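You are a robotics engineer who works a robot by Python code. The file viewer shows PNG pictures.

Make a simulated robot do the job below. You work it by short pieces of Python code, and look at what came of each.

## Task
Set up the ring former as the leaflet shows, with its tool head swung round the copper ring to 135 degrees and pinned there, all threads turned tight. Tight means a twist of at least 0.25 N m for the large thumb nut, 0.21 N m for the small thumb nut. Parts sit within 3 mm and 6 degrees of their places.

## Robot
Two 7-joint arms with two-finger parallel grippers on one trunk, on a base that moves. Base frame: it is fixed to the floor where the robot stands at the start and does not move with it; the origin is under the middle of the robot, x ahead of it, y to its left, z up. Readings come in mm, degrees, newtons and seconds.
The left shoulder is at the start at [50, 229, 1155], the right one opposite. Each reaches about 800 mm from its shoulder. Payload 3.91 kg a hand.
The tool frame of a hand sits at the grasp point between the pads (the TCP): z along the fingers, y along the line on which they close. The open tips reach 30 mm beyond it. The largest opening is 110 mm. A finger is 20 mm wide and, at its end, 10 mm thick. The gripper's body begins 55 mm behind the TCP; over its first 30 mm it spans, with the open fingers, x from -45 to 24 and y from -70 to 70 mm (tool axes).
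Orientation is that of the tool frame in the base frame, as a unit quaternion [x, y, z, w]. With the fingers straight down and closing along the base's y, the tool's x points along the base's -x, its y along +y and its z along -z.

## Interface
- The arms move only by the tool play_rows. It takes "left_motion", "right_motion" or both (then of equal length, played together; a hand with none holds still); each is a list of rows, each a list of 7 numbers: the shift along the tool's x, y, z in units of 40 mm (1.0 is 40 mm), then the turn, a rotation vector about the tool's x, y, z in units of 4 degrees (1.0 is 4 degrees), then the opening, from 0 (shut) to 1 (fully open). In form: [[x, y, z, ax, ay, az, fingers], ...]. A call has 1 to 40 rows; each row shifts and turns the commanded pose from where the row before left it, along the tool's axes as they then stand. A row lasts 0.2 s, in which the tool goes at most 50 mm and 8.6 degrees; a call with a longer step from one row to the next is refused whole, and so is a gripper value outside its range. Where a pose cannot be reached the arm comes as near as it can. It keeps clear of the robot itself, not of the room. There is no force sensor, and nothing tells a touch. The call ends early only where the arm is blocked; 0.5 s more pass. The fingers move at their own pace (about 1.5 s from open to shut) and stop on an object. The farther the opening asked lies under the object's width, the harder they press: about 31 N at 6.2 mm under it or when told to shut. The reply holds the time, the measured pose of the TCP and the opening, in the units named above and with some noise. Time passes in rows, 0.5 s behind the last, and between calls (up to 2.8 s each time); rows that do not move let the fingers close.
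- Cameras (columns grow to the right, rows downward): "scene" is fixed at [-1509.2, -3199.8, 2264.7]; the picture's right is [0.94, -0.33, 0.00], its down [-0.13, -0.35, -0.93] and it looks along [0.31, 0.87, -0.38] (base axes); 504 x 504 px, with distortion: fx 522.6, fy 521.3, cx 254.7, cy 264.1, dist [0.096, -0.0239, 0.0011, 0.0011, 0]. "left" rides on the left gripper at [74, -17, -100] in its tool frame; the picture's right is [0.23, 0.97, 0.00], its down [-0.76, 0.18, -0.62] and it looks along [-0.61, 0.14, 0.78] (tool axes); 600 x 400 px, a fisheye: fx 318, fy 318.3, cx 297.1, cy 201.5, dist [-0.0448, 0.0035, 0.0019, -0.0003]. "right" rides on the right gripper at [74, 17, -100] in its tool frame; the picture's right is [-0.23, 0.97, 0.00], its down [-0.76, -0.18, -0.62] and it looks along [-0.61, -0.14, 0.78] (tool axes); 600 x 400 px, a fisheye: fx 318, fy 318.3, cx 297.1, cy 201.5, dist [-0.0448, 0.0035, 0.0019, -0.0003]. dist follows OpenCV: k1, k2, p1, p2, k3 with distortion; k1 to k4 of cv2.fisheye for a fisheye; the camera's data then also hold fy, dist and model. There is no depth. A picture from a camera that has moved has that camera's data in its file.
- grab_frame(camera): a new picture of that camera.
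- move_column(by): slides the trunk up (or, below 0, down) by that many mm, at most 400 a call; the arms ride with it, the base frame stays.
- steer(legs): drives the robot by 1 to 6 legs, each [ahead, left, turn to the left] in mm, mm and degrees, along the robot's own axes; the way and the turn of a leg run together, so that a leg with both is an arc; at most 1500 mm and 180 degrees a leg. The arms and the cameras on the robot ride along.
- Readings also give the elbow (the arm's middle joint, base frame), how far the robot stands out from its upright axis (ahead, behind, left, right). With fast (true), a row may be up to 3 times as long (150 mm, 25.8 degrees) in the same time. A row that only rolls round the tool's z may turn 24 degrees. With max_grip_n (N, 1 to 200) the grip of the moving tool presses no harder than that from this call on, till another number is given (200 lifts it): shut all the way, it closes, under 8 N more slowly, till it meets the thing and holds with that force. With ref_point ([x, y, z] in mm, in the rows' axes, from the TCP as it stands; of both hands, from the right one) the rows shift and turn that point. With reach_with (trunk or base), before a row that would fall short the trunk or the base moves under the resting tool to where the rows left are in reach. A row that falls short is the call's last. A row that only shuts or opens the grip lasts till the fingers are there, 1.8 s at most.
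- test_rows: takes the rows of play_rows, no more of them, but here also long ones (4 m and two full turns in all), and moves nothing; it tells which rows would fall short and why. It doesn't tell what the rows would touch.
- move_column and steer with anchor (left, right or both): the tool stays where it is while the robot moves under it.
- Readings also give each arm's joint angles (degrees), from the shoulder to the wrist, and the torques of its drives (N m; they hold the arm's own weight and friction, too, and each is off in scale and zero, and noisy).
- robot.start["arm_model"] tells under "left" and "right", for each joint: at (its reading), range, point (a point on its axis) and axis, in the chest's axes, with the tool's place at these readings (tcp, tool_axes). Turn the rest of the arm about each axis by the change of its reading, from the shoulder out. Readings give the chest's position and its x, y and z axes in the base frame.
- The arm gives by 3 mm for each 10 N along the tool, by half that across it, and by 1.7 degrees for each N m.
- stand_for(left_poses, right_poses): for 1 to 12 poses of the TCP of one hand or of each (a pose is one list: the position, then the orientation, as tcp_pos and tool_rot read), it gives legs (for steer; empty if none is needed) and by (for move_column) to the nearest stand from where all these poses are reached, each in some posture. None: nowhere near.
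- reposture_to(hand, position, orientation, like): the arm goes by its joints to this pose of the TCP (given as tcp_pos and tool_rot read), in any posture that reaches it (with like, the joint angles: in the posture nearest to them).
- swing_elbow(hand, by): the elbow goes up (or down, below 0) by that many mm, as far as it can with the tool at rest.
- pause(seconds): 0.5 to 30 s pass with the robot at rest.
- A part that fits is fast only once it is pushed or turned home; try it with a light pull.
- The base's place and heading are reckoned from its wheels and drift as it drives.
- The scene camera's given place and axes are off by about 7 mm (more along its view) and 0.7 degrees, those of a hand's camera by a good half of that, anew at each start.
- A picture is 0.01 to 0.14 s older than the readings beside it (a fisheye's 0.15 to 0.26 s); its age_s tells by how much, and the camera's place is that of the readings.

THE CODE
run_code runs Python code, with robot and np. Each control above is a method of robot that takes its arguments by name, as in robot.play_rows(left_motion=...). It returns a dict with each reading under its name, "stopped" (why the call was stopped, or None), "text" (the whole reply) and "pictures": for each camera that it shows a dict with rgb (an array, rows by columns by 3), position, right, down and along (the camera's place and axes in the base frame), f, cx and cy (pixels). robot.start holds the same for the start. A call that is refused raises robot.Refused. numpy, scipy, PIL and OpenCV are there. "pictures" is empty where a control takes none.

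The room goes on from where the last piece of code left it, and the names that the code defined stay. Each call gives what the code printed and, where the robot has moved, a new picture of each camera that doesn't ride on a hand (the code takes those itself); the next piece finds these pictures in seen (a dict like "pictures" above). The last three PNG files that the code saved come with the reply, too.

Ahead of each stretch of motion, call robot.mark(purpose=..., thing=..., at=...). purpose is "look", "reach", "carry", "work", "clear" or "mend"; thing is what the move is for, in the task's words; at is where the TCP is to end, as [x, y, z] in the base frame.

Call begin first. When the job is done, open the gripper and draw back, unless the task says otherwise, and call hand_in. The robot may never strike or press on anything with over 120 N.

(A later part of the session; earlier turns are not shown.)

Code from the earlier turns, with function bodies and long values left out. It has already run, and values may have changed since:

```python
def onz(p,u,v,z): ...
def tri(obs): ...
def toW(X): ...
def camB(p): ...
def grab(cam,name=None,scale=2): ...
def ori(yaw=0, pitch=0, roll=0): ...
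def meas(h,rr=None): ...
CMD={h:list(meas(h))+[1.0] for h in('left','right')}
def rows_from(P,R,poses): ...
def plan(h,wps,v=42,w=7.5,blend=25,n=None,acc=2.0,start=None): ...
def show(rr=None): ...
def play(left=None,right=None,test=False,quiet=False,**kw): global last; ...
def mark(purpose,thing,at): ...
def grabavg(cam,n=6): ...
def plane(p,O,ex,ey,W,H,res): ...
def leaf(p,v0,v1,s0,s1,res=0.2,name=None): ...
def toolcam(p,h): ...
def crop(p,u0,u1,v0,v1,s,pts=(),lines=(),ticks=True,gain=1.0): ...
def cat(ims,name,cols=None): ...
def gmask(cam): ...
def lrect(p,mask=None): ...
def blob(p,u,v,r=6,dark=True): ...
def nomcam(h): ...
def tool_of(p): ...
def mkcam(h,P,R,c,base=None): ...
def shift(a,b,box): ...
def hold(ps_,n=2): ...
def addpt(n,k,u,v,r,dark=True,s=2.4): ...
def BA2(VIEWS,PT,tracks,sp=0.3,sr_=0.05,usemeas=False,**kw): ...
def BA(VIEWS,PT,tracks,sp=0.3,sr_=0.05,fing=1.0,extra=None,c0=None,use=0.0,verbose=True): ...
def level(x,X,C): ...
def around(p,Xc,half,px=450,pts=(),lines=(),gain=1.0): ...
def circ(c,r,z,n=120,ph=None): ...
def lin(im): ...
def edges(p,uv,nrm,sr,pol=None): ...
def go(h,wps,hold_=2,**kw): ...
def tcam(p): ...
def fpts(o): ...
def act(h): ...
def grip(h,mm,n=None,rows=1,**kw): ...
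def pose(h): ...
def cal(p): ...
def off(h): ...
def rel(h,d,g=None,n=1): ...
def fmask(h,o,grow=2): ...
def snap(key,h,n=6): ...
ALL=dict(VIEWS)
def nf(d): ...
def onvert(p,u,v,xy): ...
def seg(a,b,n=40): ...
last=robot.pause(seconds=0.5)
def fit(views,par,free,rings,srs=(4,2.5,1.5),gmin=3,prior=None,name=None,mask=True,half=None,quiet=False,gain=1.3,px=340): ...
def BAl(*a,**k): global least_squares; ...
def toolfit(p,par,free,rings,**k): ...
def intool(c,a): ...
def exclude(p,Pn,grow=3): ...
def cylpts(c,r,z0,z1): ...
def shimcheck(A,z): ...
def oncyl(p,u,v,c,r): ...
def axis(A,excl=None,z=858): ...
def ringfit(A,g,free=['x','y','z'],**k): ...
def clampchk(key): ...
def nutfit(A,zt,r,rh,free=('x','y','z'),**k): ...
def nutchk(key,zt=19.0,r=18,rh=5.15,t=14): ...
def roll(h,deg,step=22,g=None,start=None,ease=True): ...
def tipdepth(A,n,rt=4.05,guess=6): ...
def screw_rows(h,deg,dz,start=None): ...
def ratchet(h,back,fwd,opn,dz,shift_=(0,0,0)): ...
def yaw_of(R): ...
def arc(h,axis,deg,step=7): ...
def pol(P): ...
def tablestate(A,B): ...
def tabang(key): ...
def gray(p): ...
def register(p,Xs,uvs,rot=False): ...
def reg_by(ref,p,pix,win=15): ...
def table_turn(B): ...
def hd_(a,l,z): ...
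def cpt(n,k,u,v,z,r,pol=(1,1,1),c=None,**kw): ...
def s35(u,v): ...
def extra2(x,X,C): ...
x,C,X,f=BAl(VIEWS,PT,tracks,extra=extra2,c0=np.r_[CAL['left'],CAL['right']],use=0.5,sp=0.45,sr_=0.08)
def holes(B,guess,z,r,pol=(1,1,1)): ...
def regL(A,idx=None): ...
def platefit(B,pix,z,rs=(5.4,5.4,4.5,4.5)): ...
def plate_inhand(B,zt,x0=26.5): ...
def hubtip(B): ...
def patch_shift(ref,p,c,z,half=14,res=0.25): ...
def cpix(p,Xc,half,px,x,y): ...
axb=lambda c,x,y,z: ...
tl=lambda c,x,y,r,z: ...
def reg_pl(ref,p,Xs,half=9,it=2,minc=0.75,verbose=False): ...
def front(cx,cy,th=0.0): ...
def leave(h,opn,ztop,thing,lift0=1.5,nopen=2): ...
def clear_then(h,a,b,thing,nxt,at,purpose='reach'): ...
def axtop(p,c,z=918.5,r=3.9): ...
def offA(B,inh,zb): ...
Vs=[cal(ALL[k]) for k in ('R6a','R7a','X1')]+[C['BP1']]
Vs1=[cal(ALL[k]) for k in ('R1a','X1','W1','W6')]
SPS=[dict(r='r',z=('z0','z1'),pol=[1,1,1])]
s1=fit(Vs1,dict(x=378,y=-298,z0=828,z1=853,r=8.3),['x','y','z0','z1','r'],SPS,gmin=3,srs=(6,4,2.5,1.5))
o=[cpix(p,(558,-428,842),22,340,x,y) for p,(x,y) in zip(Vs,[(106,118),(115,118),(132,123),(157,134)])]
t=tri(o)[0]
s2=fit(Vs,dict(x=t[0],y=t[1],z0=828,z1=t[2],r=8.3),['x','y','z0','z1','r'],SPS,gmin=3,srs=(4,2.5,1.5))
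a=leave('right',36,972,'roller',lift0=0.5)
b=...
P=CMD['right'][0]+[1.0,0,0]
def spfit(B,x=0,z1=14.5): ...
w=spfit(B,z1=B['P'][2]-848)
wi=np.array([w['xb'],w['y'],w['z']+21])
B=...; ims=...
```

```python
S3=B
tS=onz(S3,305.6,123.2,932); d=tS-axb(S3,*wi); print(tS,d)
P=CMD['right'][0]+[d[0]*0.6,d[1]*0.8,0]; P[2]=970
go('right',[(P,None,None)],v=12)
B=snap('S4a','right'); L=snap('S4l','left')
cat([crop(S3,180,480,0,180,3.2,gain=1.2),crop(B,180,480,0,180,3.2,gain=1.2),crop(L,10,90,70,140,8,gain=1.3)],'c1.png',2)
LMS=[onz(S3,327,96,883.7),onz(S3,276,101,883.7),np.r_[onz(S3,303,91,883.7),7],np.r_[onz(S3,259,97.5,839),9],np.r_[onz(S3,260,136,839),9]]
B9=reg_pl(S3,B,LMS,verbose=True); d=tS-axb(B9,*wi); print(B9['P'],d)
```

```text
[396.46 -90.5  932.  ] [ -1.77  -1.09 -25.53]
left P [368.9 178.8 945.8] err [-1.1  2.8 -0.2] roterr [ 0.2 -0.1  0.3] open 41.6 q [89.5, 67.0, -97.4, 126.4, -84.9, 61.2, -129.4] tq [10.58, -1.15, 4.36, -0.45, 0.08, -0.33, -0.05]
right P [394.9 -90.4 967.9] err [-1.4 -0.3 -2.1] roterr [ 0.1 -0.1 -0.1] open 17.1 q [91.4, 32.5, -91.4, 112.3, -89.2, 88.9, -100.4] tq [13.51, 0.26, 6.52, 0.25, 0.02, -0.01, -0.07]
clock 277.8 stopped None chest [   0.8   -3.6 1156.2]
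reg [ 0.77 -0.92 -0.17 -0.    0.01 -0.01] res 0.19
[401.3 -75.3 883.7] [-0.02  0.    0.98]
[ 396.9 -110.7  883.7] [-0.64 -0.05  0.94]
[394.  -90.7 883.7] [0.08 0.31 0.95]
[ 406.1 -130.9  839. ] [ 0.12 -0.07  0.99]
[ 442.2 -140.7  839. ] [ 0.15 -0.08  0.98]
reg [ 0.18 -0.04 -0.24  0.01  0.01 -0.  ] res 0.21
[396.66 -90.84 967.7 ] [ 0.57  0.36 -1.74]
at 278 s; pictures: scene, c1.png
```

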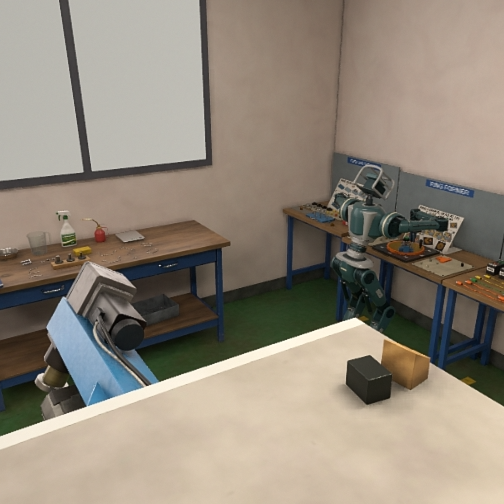

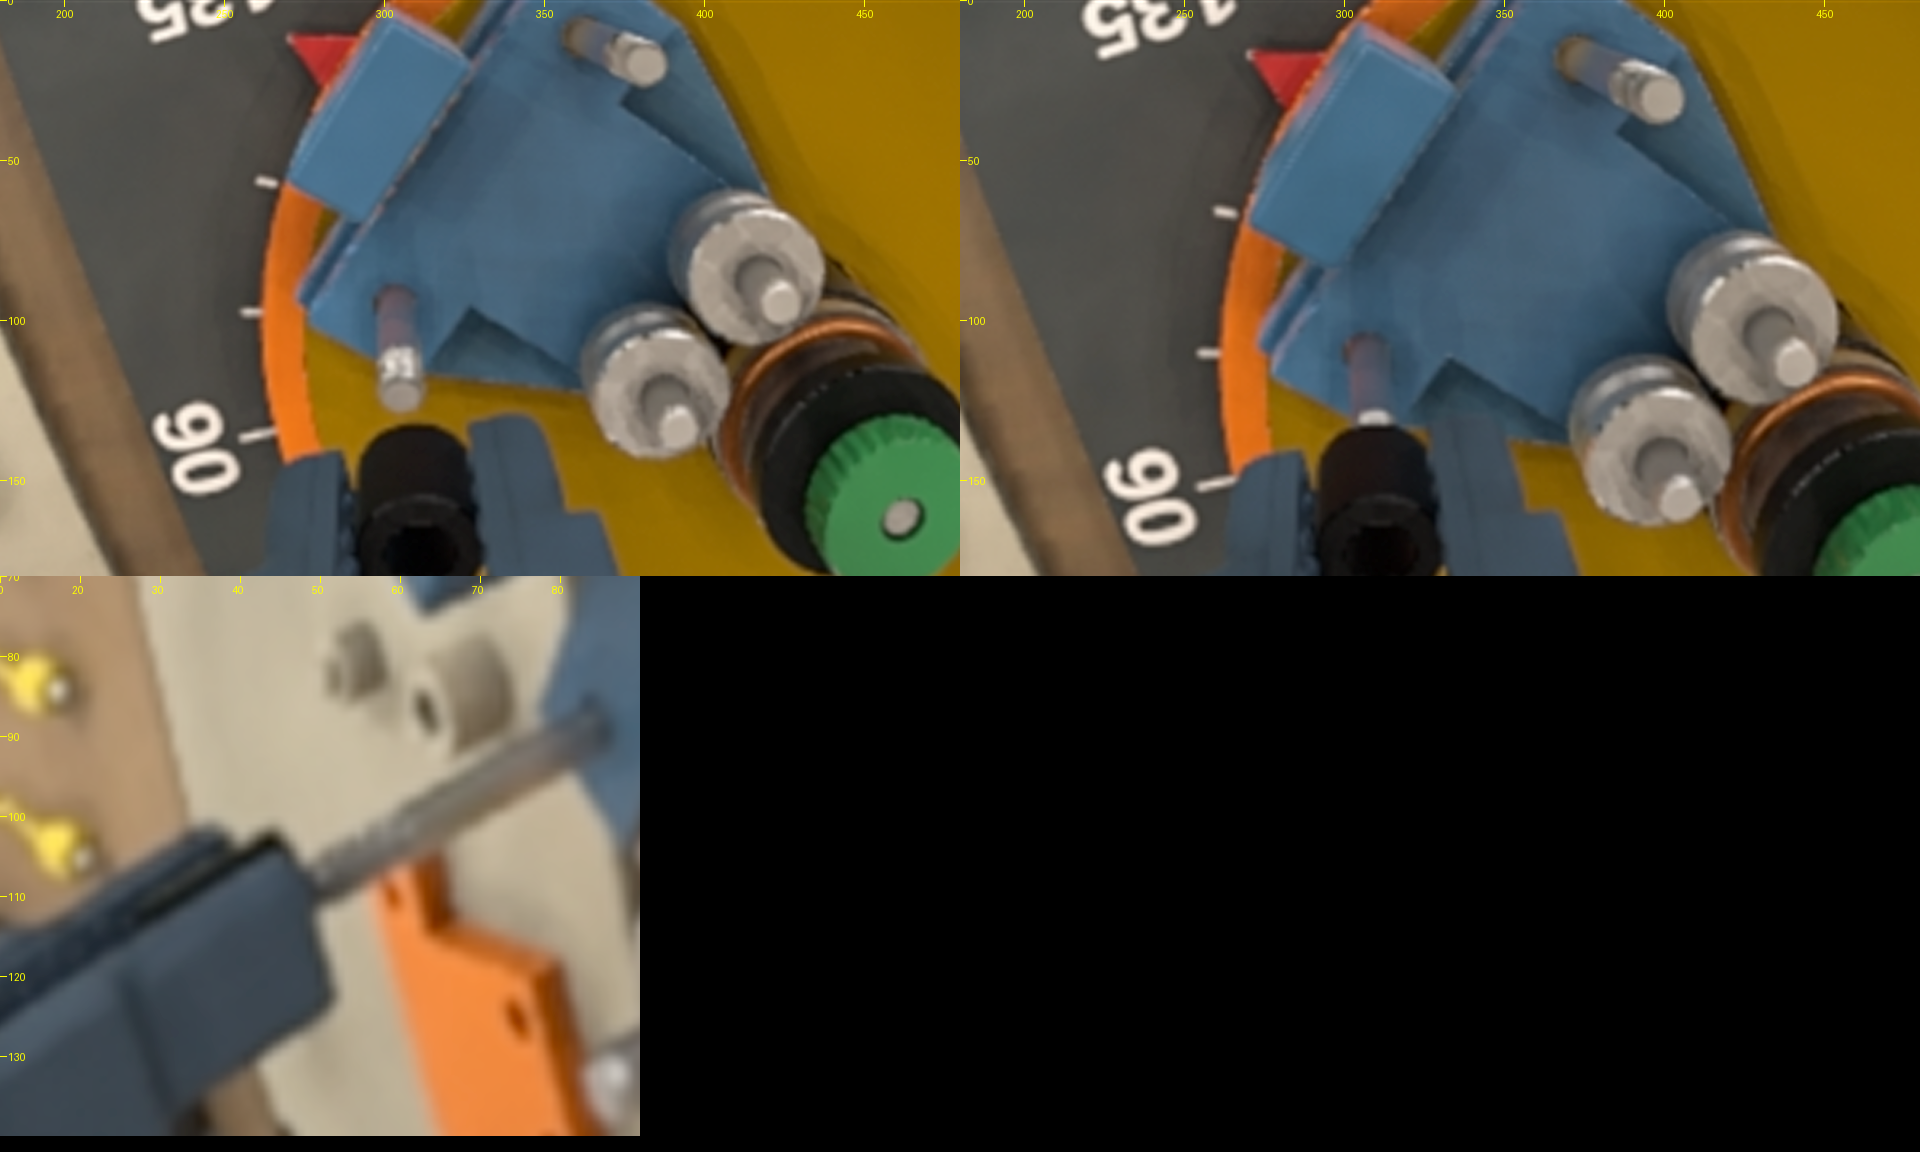

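```python
P,R,g=CMD['right']; P=P+[0.4,0.3,0]
ps=[(P+[0,0,dz],R,g) for dz in (-1,-3.5,-6.5,-9)]
play(right=hold(ps,1))
B=snap('S5a','right'); B9=reg_pl(S3,B,LMS); d=tS-axb(B9,*wi); print(B9['P'],d)
cat([crop(B,260,360,90,200,6,gain=1.6)],'c1.png')
```

```text
left P [369.1 178.6 945.7] err [-0.9  2.6 -0.3] roterr [ 0.2 -0.1  0.2] open 41.6 q [89.5, 67.0, -97.4, 126.4, -84.9, 61.2, -129.4] tq [10.67, -0.95, 3.94, -0.52, 0.09, -0.32, -0.12]
right P [396.6 -88.8 960.1] err [-0.1  1.  -0.9] roterr [-0.  -0.2 -0.1] open 17.1 q [90.7, 32.2, -91.9, 112.0, -90.3, 88.3, -100.3] tq [13.47, -0.29, 6.55, 1.05, 0.3, -0.42, -0.06]
clock 279.1 stopped None chest [   0.9   -3.9 1156.2]
reg [ 0.71 -0.77  0.12  0.    0.01 -0.02] res 0.22
reg [ 0.1  -0.04 -0.04  0.01  0.02 -0.01] res 0.23
[398.06 -89.95 960.4 ] [-0.92 -0.49  5.56]
at 279 s; pictures: scene, c1.png
```

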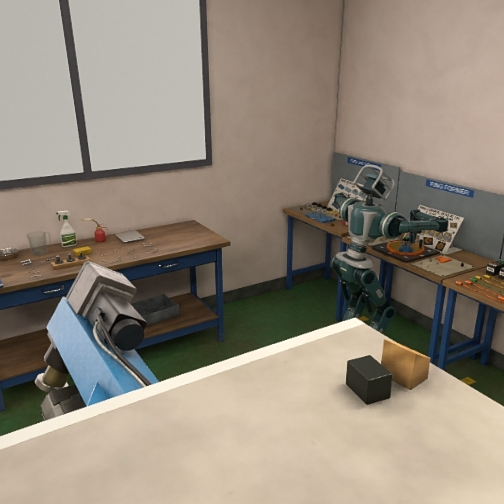

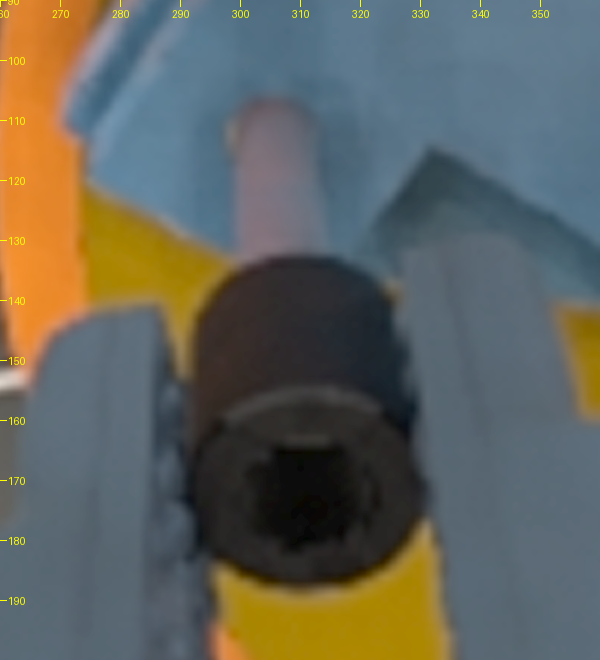

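```python
P,R,g=CMD['right']; Pn=P+[-0.8,-0.6,0]
go('right',[(np.array([Pn[0],Pn[1],955]),None,None),(np.array([Pn[0],Pn[1],917.8]),None,None)],v=9,acc=1.5,hold_=1,blend=1)
if last['stopped'] is None and (meas('right')[0]-CMD['right'][0])[2]<2.5:
    a=leave('right',27,972,'black spacer',lift0=0.5)
    b=plan('right',[((420,-150,978),ori(-18),30),((530,-395,945),ori(-82),32),((544.3,-426.4,912),ori(-90),32),((544.3,-426.4,888),ori(-90),32)],start=a[-1],v=42,w=8,acc=1.5)
    if clear_then('right',a,b,'black spacer','black spacer',(544.3,-426.4,862)):
        A=snap('S6a','right'); L=snap('S6l','left')
        w=fit([A],dict(x=544.3,y=-426.4,z0=827,z1=848,r=8.8),['x','y'],SPS,gmin=3,px=600); print(A['P'])
        cat(w['ims']+[crop(L,40,160,30,150,5,gain=1.2)],'c1.png')
```

```text
left P [369.1 178.8 945.7] err [-0.9  2.8 -0.3] roterr [ 0.2 -0.1  0.2] open 41.6 q [89.5, 67.0, -97.4, 126.4, -84.9, 61.2, -129.4] tq [10.55, -1.05, 4.18, -1.08, 0.09, -0.4, -0.09]
right P [396.5 -90.2 917.1] err [ 0.6  0.2 -0.7] roterr [ 0.1 -0.4 -0.1] open 17.1 q [86.3, 32.2, -95.0, 111.5, -95.8, 84.5, -100.3] tq [11.55, -0.19, 5.31, 1.87, 0.69, -0.01, -0.11]
clock 280.8 stopped None chest [   1.    -3.7 1156.2]
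left P [369.  178.8 945.8] err [-1.   2.8 -0.2] roterr [ 0.2 -0.1  0.2] open 41.6 q [89.7, 67.0, -97.9, 126.4, -84.9, 61.0, -129.4] tq [10.61, -1.4, 4.08, -0.88, 0.14, -0.3, -0.04]
right P [ 545.5 -424.9  886.4] err [ 1.2  1.5 -1.6] roterr [0.2 0.1 0.2] open 32.0 q [82.1, 52.7, -92.3, 64.4, -90.4, 80.1, -78.4] tq [13.94, 1.73, 5.6, 0.83, -0.02, -0.17, -0.01]
clock 285.9 stopped None chest [   0.5   -2.9 1157.1]
{'x': 543.41, 'y': -426.55, 'z0': 827.0, 'z1': 848.0, 'r': 8.8} n 91 med 0.21
[ 544.67 -424.7   886.95]
at 286 s; pictures: scene, c1.png
```

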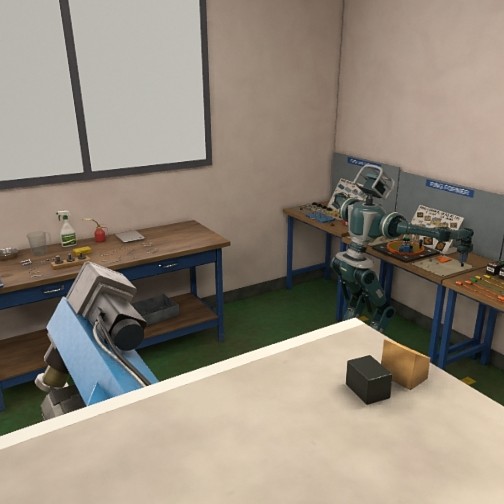

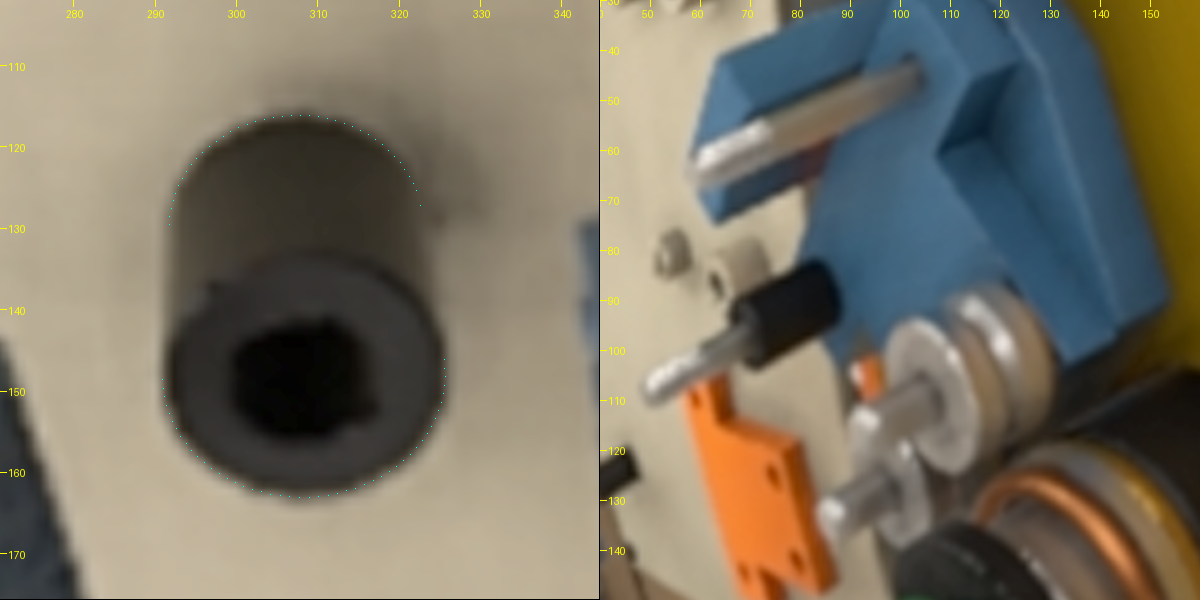

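```python
P=np.array([543.4,-427.5,863.0])
go('right',[(P,None,30)],hold_=1,v=14,quiet=True)
grip('right',0,rows=2)
B=snap('S7a','right'); print(B['P'])
def spfit(B,x=0,z1=14.5):
    sel=lambda ph,p: np.abs(np.cos(ph))>0.55
    T=tcam(B); T['mask']=np.ones((400,600),np.uint8)
    return fit([T],dict(x=x,y=0,z=z1,r=8.8,xb=x),['x','y','xb'],[dict(r='r',z='z',pol=[1,1,1],side='far',sel=sel),dict(x='xb',r='r',z='z+21',pol=[1,1,1],side='near',sel=sel)],gmin=2,px=600)
w=spfit(B,z1=B['P'][2]-848); ims=w['ims']; wi=np.array([w['xb'],w['y'],w['z']+21])
if 15<last['right_opening']<18.5 and abs(wi[0])<3 and abs(wi[1])<1.5:
    P0=CMD['right'][0].copy(); tg=np.array([345.0,-39.3])-(ori(-90)@wi)[:2]
    wp=[(P0+[0,0,35],None,None),((470,-270,985),None,None),((358,-68,996),None,None),((tg[0],tg[1],996),None,None),((tg[0],tg[1],993),None,None)]
    ps=hold(plan('right',wp,v=38,blend=15))
    t=robot.test_rows(right_motion=rows_from(CMD['right'][0],CMD['right'][1],ps)); print(t['text'])
    if 'every row' in t['text']:
        mark('carry','black spacer',(tg[0],tg[1],918))
        play(right=ps)
        B=snap('S8a','right'); L=snap('S8l','left'); print(B['P'])
        ims+=[crop(B,240,380,70,210,4.3,gain=1.3,lines=[circ((345.3,-39),3.1,932)]),crop(L,0,120,20,140,5,gain=1.3)]
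        cat([crop(B,150,480,0,220,4,gain=1.2)],'c2.png')
cat(ims,'c1.png')
```

```text
left P [368.9 178.7 945.7] err [-1.1  2.7 -0.3] roterr [ 0.2 -0.1  0.2] open 41.6 q [89.7, 67.0, -97.9, 126.4, -84.9, 61.0, -129.4] tq [10.7, -0.66, 4.56, -1.06, 0.06, -0.34, -0.09]
right P [ 543.4 -426.4  861.2] err [ 0.   1.1 -1.8] roterr [0.3 0.2 0.2] open 17.0 q [79.4, 52.0, -92.6, 62.9, -90.6, 77.3, -79.1] tq [14.33, 1.47, 5.31, 0.57, 0.12, -0.03, -0.06]
clock 287.9 stopped None chest [   0.5   -3.  1157.1]
[ 544.17 -426.47  861.79]
{'x': -0.78, 'y': -0.01, 'z': 13.79, 'r': 8.8, 'xb': -0.53} n 61 med 0.11
every row is in reach
left P [369.  178.7 945.8] err [-1.   2.7 -0.2] roterr [ 0.2 -0.1  0.2] open 41.6 q [89.5, 67.0, -97.0, 126.5, -84.7, 61.5, -129.4] tq [10.66, -0.14, 3.77, -0.95, 0.09, -0.38, -0.1]
right P [345.  -39.7 989.7] err [-0.  -0.9 -3.3] roterr [ 0.1 -0.1  0.1] open 17.0 q [95.6, 24.2, -90.4, 117.1, -84.8, 89.2, 2.7] tq [12.46, -0.24, 6.24, -0.5, 0.11, 0.01, -0.04]
clock 291.6 stopped None chest [  -0.6   -4.2 1154.3]
[344.79 -39.48 990.48]
at 292 s; pictures: scene, c2.png, c1.png
```

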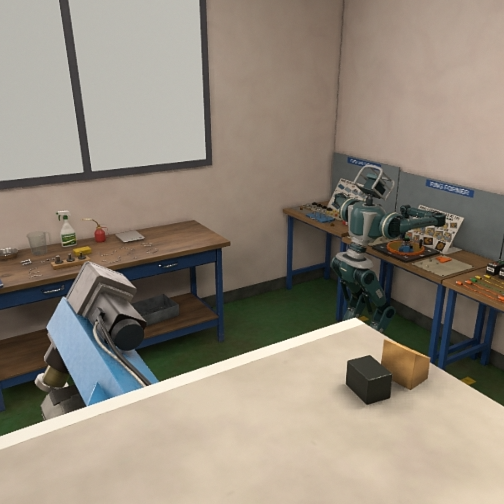

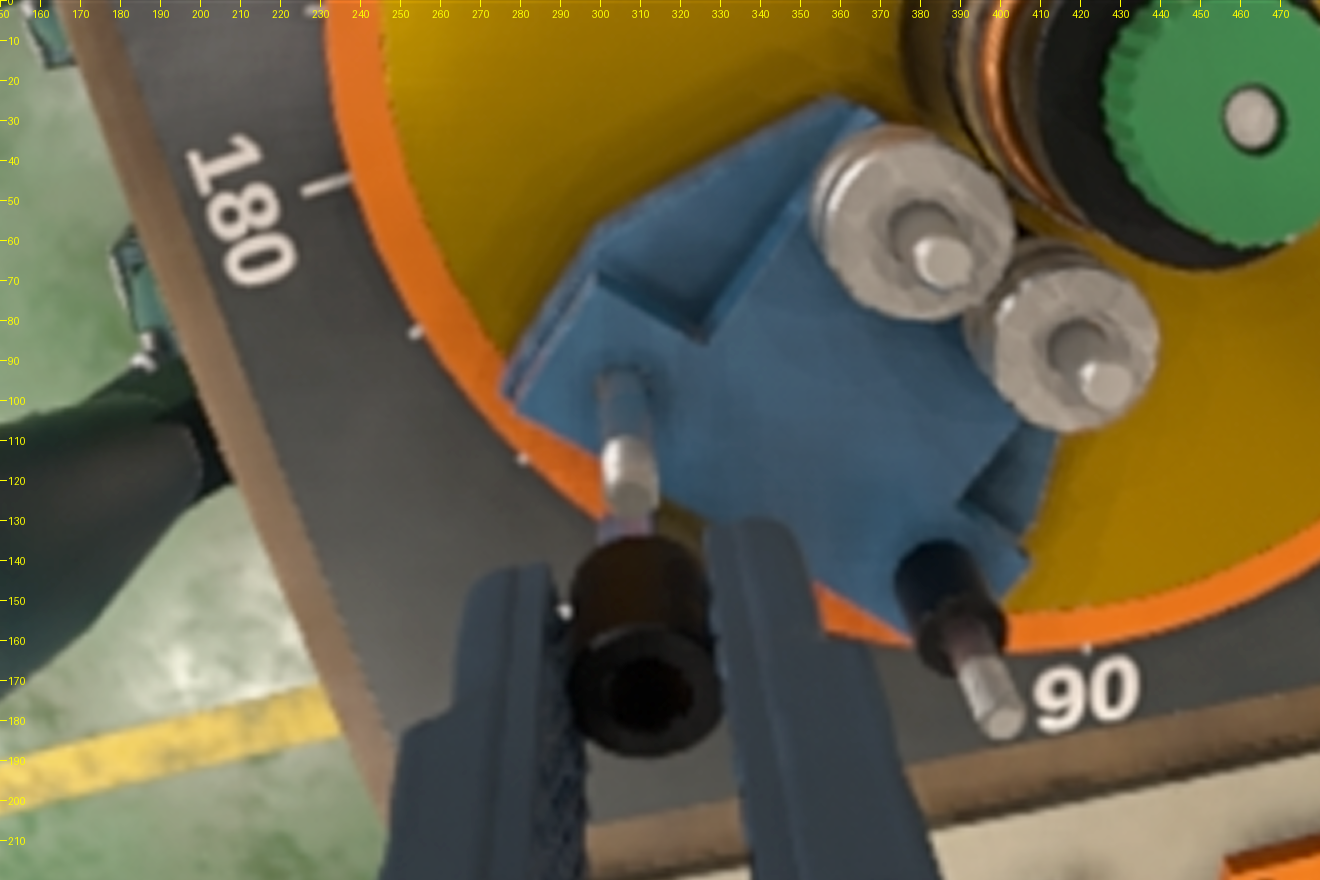

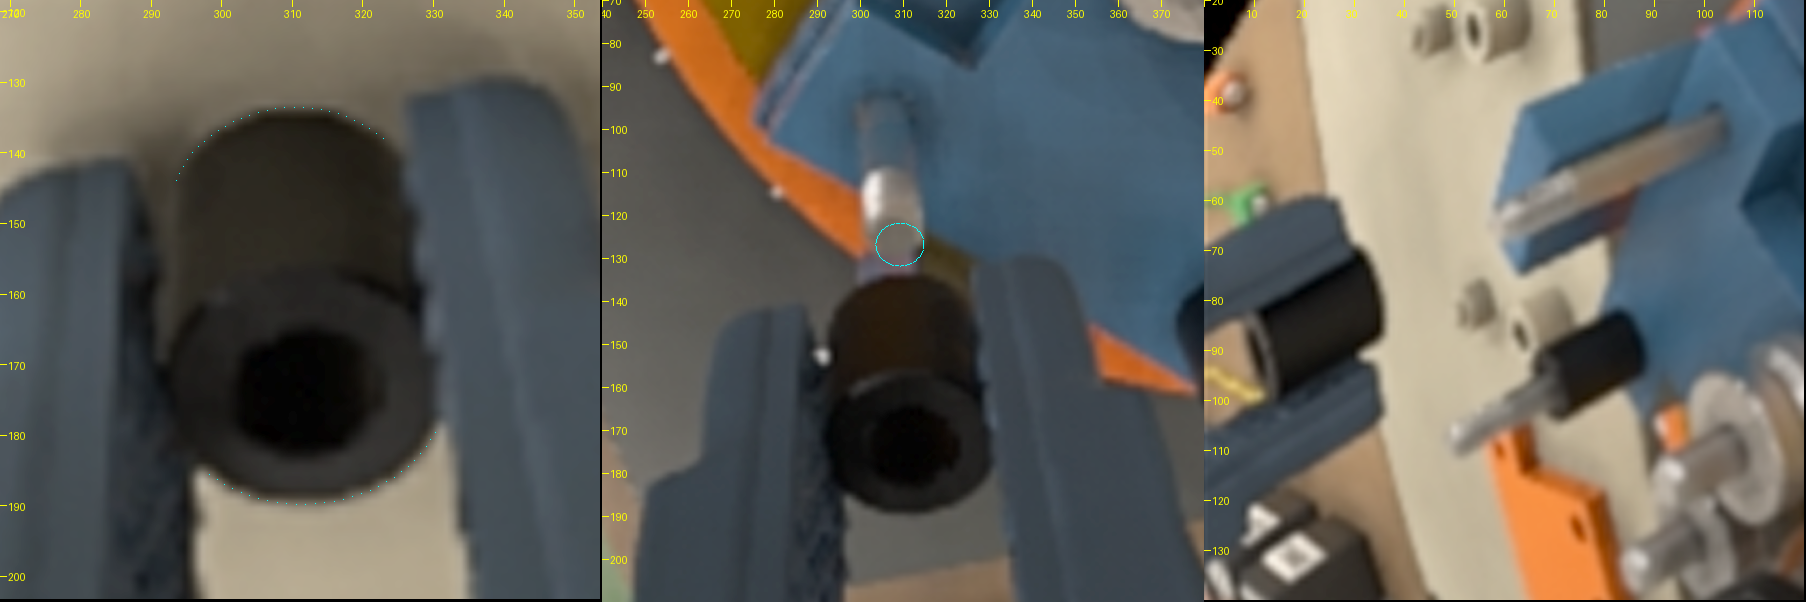

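```python
S8=B
cat([crop(S8,295,320,110,135,20,gain=1.0),crop(S8,388,413,167,192,20)],'c1.png')
hb=hubtip(S8); t2=onz(S8,307.8,124.3,932); t1=onz(S8,400.7,180.3,932)
print(t2,t1,np.linalg.norm(t2-t1),np.hypot(hb['x']-t2[0],hb['y']-t2[1]),np.hypot(hb['x']-t1[0],hb['y']-t1[1]))
print(t2-axb(S8,*wi))
```

```text
{'x': 439.26, 'y': 5.74, 'z': 933.0, 'r': 3.97} n 93 med 0.05
[344.84 -37.22 932.  ] [395.11 -87.4  932.  ] 71.02789092339161 103.7410879431187 103.07726791688222
[ -0.01   2.68 -23.69]
at 292 s; pictures: c1.png
```

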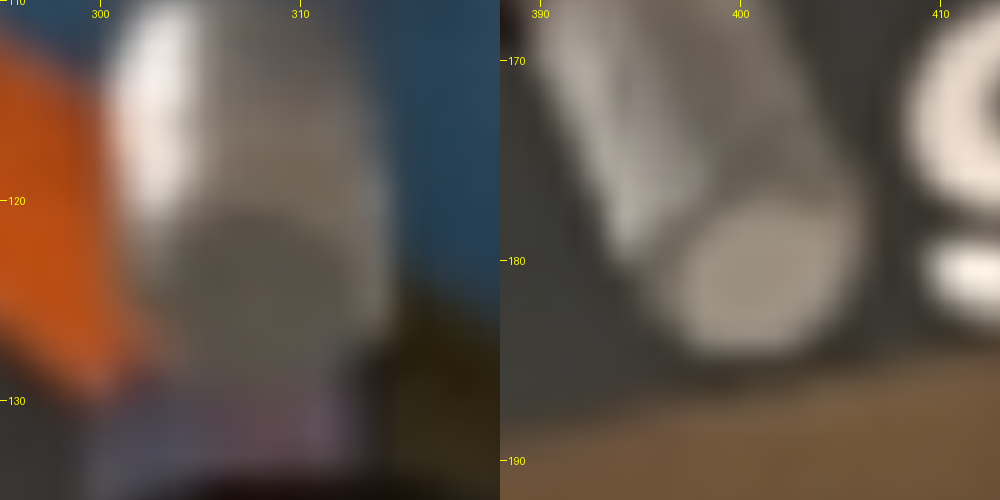

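```python
S8=dict(S8); S8['position']=S8['position']+[0,0,1.3]; S8['P']=S8['P']+[0,0,1.3]
tS=onz(S8,307.7,125.4,932); d=tS-axb(S8,*wi); print(tS,d)
P=CMD['right'][0]+[d[0]*0.6,d[1]*0.7,0]; P[2]=971
go('right',[(P,None,None)],v=12)
B=snap('S9a','right'); L=snap('S9l','left')
LMS=[onz(S8,326,85,883.7),onz(S8,300,68,883.7),onz(S8,279,102,883.7),np.r_[onz(S8,463,29.5,933),8],np.r_[onz(S8,385.5,65,918.5),7],np.r_[onz(S8,426.5,96,918.5),7],np.r_[onz(S8,254,83,839),9],onz(S8,389,126,883.7)]
B9=reg_pl(S8,B,LMS,verbose=True); d=tS-axb(B9,*wi); print(B9['P'],d)
cat([crop(B,240,380,70,210,5,gain=1.5),crop(L,20,100,30,110,8.7,gain=1.3)],'c1.png',2)
```

```text
[344.54 -38.49 932.  ] [ -0.3    1.42 -24.99]
left P [368.9 178.8 945.7] err [-1.1  2.8 -0.3] roterr [ 0.2 -0.1  0.2] open 41.6 q [89.5, 67.0, -97.0, 126.5, -84.7, 61.5, -129.4] tq [10.26, -1.1, 4.84, -0.29, 0.15, -0.31, -0.1]
right P [344.6 -38.9 970.1] err [-0.2 -1.1 -0.9] roterr [ 0.1 -0.1  0.1] open 17.0 q [93.4, 23.9, -92.4, 117.3, -87.9, 87.6, 3.1] tq [12.79, -0.42, 6.43, 0.42, 0.05, -0.06, -0.04]
clock 292.9 stopped None chest [  -0.6   -4.1 1154.3]
reg [-0.39  0.21  0.08 -0.    0.   -0.01] res 0.22
[359.9 -33.2 883.7] [-0.19 -0.24  0.99]
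[345.4 -17.3 883.7] [-0.23  0.08  0.97]
[325.4 -38.5 883.7] [0.33 0.45 0.91]
[440.    5.5 933. ] [-0.01 -0.12  0.99]
[395.5 -15.3 918.5] [0.03 0.07 0.98]
[419.4 -38.4 918.5] [0.   0.   0.96]
[303.  -32.5 839. ] [-0.11 -0.22  0.99]
[400.5 -73.6 883.7] [0.32 0.19 0.98]
reg [-0.02  0.03  0.01 -0.01 -0.   -0.01] res 0.23
[344.07 -37.87 969.88] [ 0.44 -0.18 -3.1 ]
at 293 s; pictures: scene, c1.png
```

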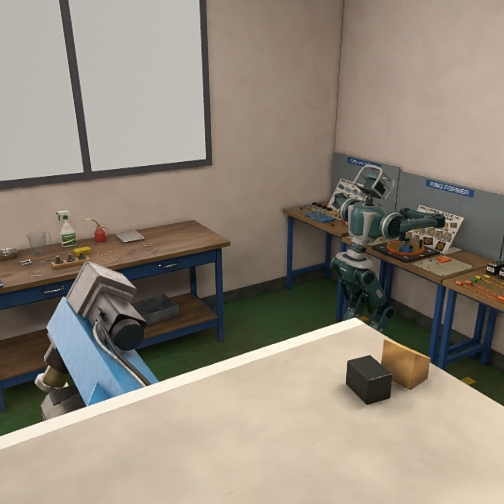

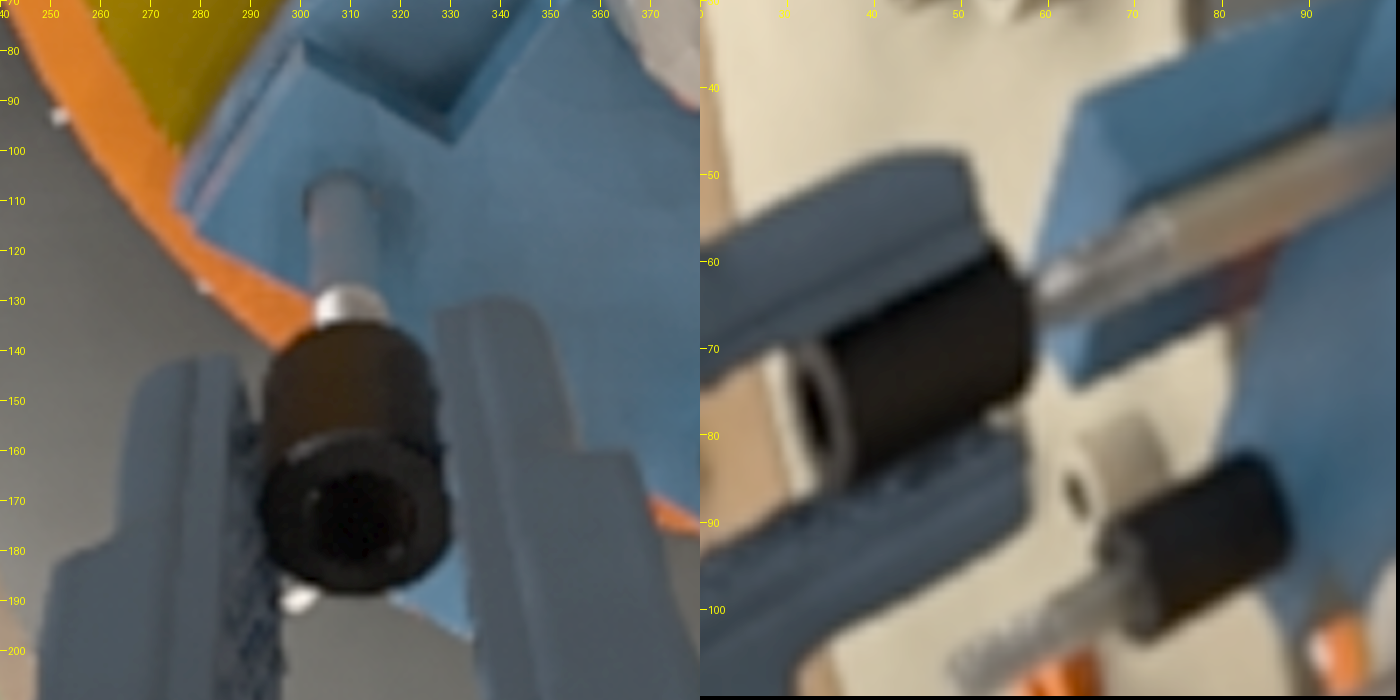

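```python
P,R,g=CMD['right']; P=P+[0.3,-0.1,0]
ps=[(P+[0,0,dz],R,g) for dz in (-1.5,-4,-7,-10)]
play(right=hold(ps,1))
B=snap('S10a','right'); B9=reg_pl(S8,B,LMS); d=tS-axb(B9,*wi); print(B9['P'],d)
Vo=[cal(ALL[k]) for k in ('X1','BP5','BP8')]+[C['BP1'],C['R6']]
OH=[]
for g_ in ((485.8,-302.8),(557.9,-301.4),(504.5,-247.9),(537.4,-247.2)):
    q=fit(Vo,dict(x=g_[0],y=g_[1],z=837.5,r=5),['x','y','z','r'],[dict(r='r',z='z',pol=[1,0.4,0.1])],gmin=2); OH.append(q)
cat([i for q in OH for i in q['ims'][:4]],'c2.png',4)
cat([crop(B,260,360,90,200,6,gain=1.6),around(cal(ALL['X1']),(521,-275,833),65,660),around(C['BP1'],(521,-275,833),65,660)],'c1.png')
```

```text
left P [369.  178.5 945.8] err [-1.   2.5 -0.2] roterr [ 0.3 -0.2  0.2] open 41.6 q [89.5, 67.0, -97.0, 126.5, -84.7, 61.5, -129.4] tq [10.81, -0.77, 4.54, -0.83, 0.09, -0.35, -0.04]
right P [344.1 -39.4 958.9] err [-1.  -1.5 -2.1] roterr [-0.1 -0.2  0.2] open 17.0 q [92.4, 23.6, -93.5, 117.1, -89.4, 86.9, 3.3] tq [11.72, -1.1, 6.41, 0.45, 0.11, -0.79, -0.04]
clock 294.1 stopped None chest [  -0.6   -4.4 1154.4]
reg [-0.31  0.75  1.06 -0.   -0.01 -0.03] res 0.78
reg [-0.03  0.07  0.05 -0.01 -0.02 -0.02] res 0.77
[344.35 -37.5  959.79] [ 0.11 -0.42  7.  ]
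{'x': 487.04, 'y': -302.57, 'z': 836.11, 'r': 4.51} n 426 med 0.29
{'x': 552.5, 'y': -301.52, 'z': 844.41, 'r': 3.99} n 141 med 0.16
{'x': 504.8, 'y': -247.58, 'z': 837.12, 'r': 5.25} n 454 med 0.28
{'x': 537.61, 'y': -246.98, 'z': 837.21, 'r': 5.21} n 454 med 0.2
at 294 s; pictures: scene, c2.png, c1.png
```

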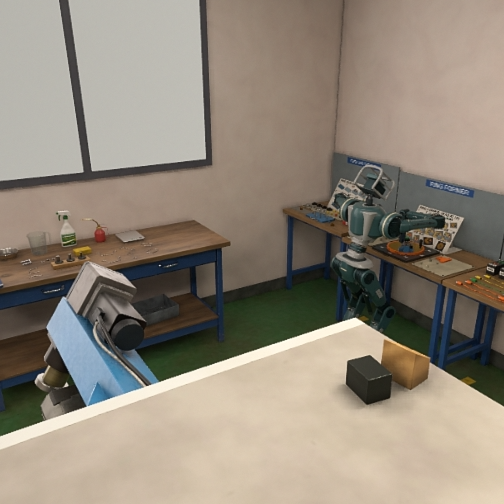

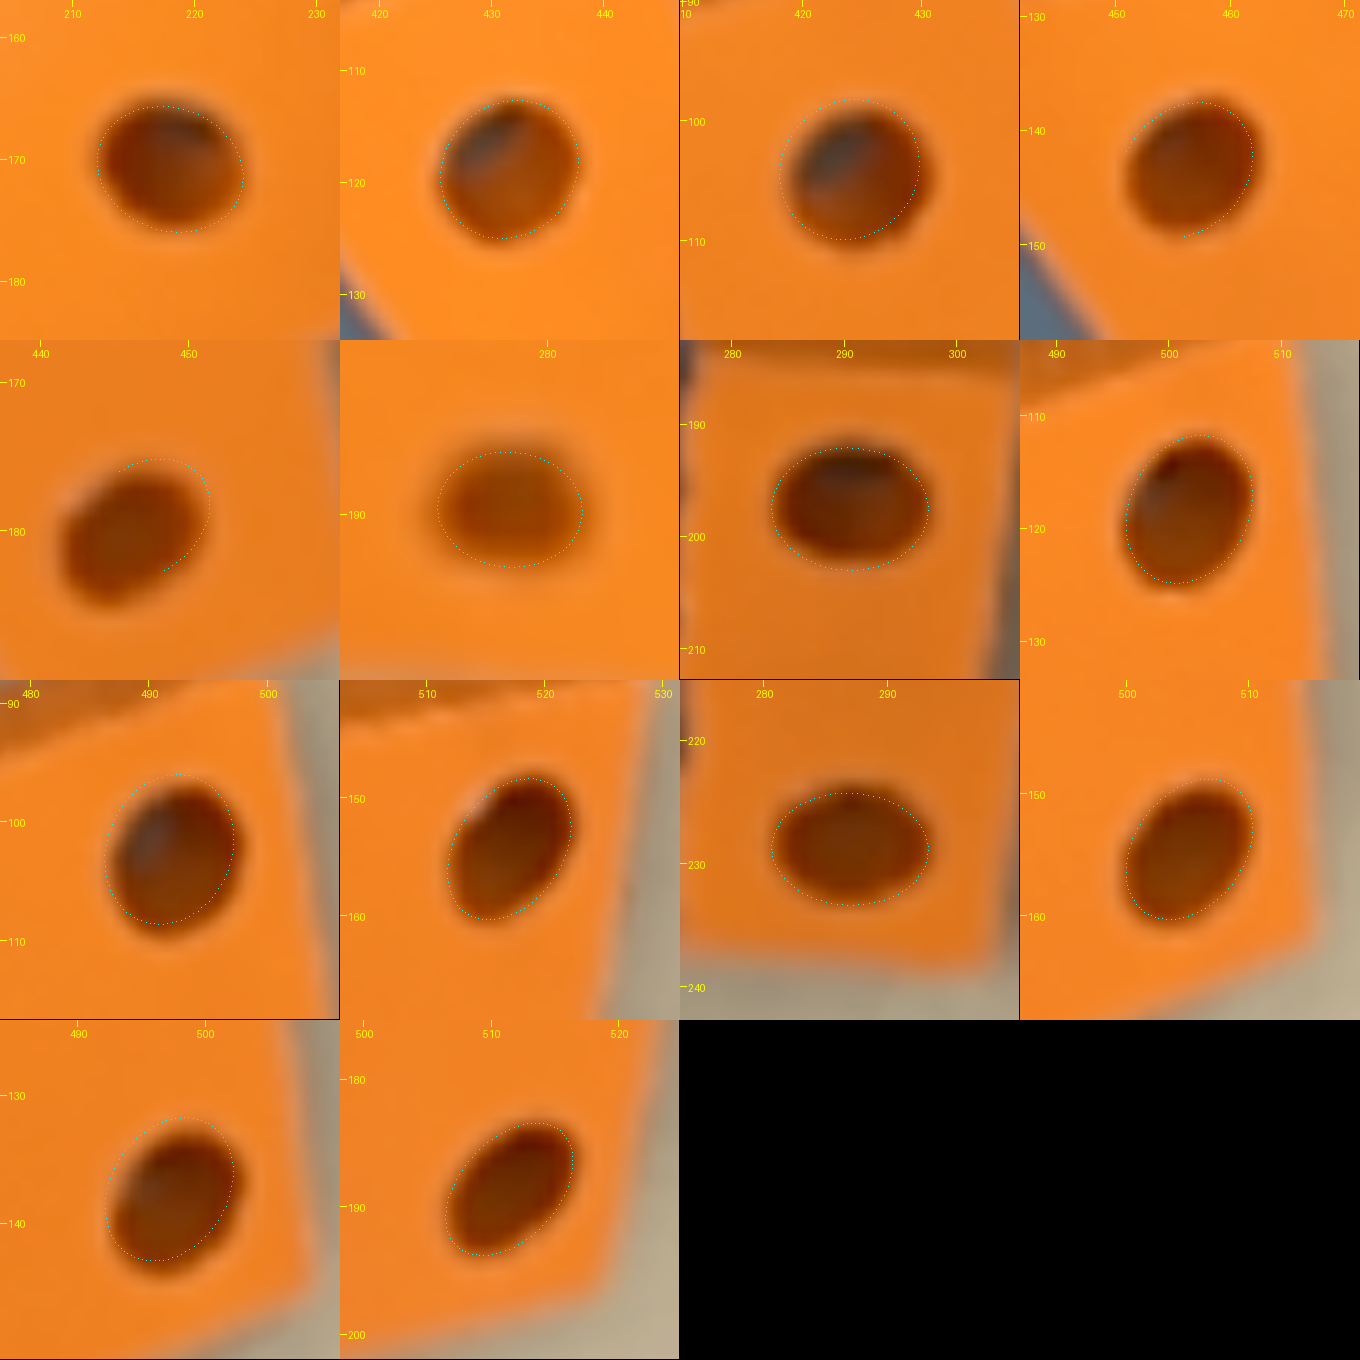

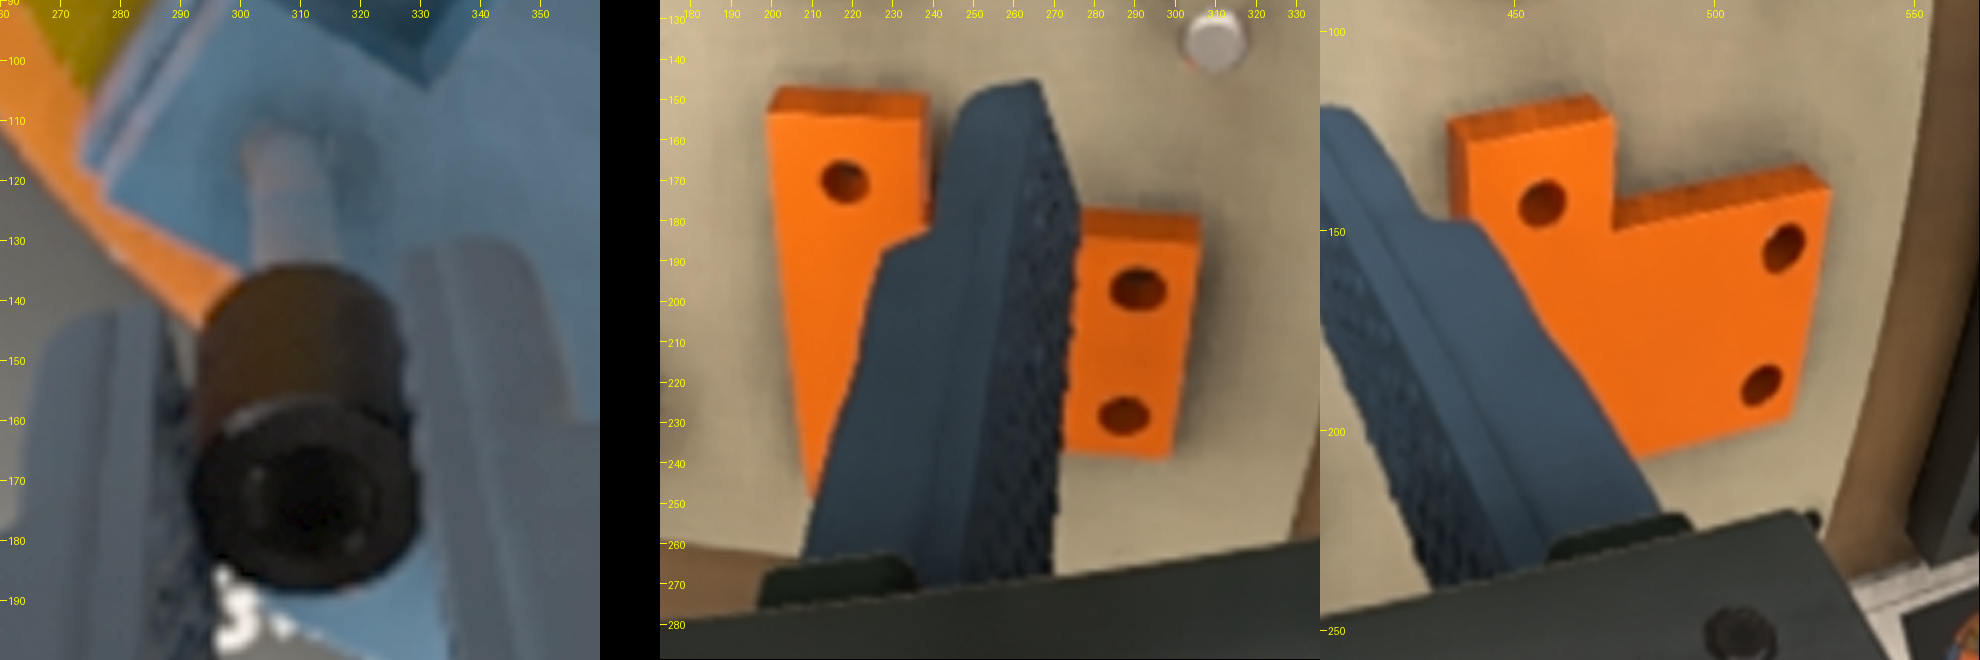

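```python
P,R,g=CMD['right']; Pn=P+[0,-0.8,0]
go('right',[(np.array([Pn[0],Pn[1],955]),None,None),(np.array([Pn[0],Pn[1],918.5]),None,None)],v=9,acc=1.5,hold_=1,blend=1)
if last['stopped'] is None and (meas('right')[0]-CMD['right'][0])[2]<2.5:
    a=leave('right',27,975,'black spacer',lift0=0.5)
    b=plan('right',[((410,-125,984),None,45),((505,-255,950),None,74),((521.5,-274.3,915),ori(-89.2),74),((521.5,-274.3,890),ori(-89.2),74)],start=a[-1],v=42,w=8,acc=1.5)
    if clear_then('right',a,b,'black spacer','orange plate',(521.5,-274.3,859)):
        A=snap('O2a','right'); L=snap('O2l','left'); print(A['P'])
        cat([crop(A,170,450,40,260,4,pts=[(485.8,-302.8,837.3),(557.9,-301.4,837.3),(504.8,-247.6,837.3),(537.6,-247,837.3)]),crop(L,40,160,30,150,5,gain=1.2)],'c1.png',1)
```

```text
left P [369.  178.4 945.9] err [-1.   2.4 -0.1] roterr [ 0.3 -0.2  0.2] open 41.6 q [89.5, 67.0, -97.0, 126.5, -84.7, 61.5, -129.4] tq [10.47, -1.0, 3.88, -0.74, 0.06, -0.36, -0.1]
right P [344.3 -38.8 918.3] err [-0.9 -0.1 -0.2] roterr [ 0.1 -0.3  0.2] open 17.0 q [88.2, 23.4, -97.2, 116.4, -95.2, 83.7, 3.3] tq [11.92, -1.53, 6.63, 0.95, -0.06, -0.95, -0.03]
clock 295.8 stopped None chest [  -0.6   -4.5 1154.4]
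left P [369.  178.7 945.7] err [-1.   2.7 -0.3] roterr [ 0.1 -0.1  0.2] open 41.6 q [89.4, 67.0, -97.0, 126.5, -84.8, 61.4, -129.4] tq [11.32, -1.14, 3.98, -0.7, 0.12, -0.23, -0.13]
right P [ 521.3 -273.1  887.9] err [-0.2  1.2 -2.1] roterr [ 0.2 -0.1 -0. ] open 73.6 q [84.6, 46.0, -96.1, 84.0, -92.7, 79.5, -52.3] tq [14.04, 0.54, 6.33, 1.08, -0.06, -0.15, -0.01]
clock 300.0 stopped None chest [  -0.4   -3.5 1155.8]
[ 521.19 -272.7   887.64]
at 300 s; pictures: scene, c1.png
```

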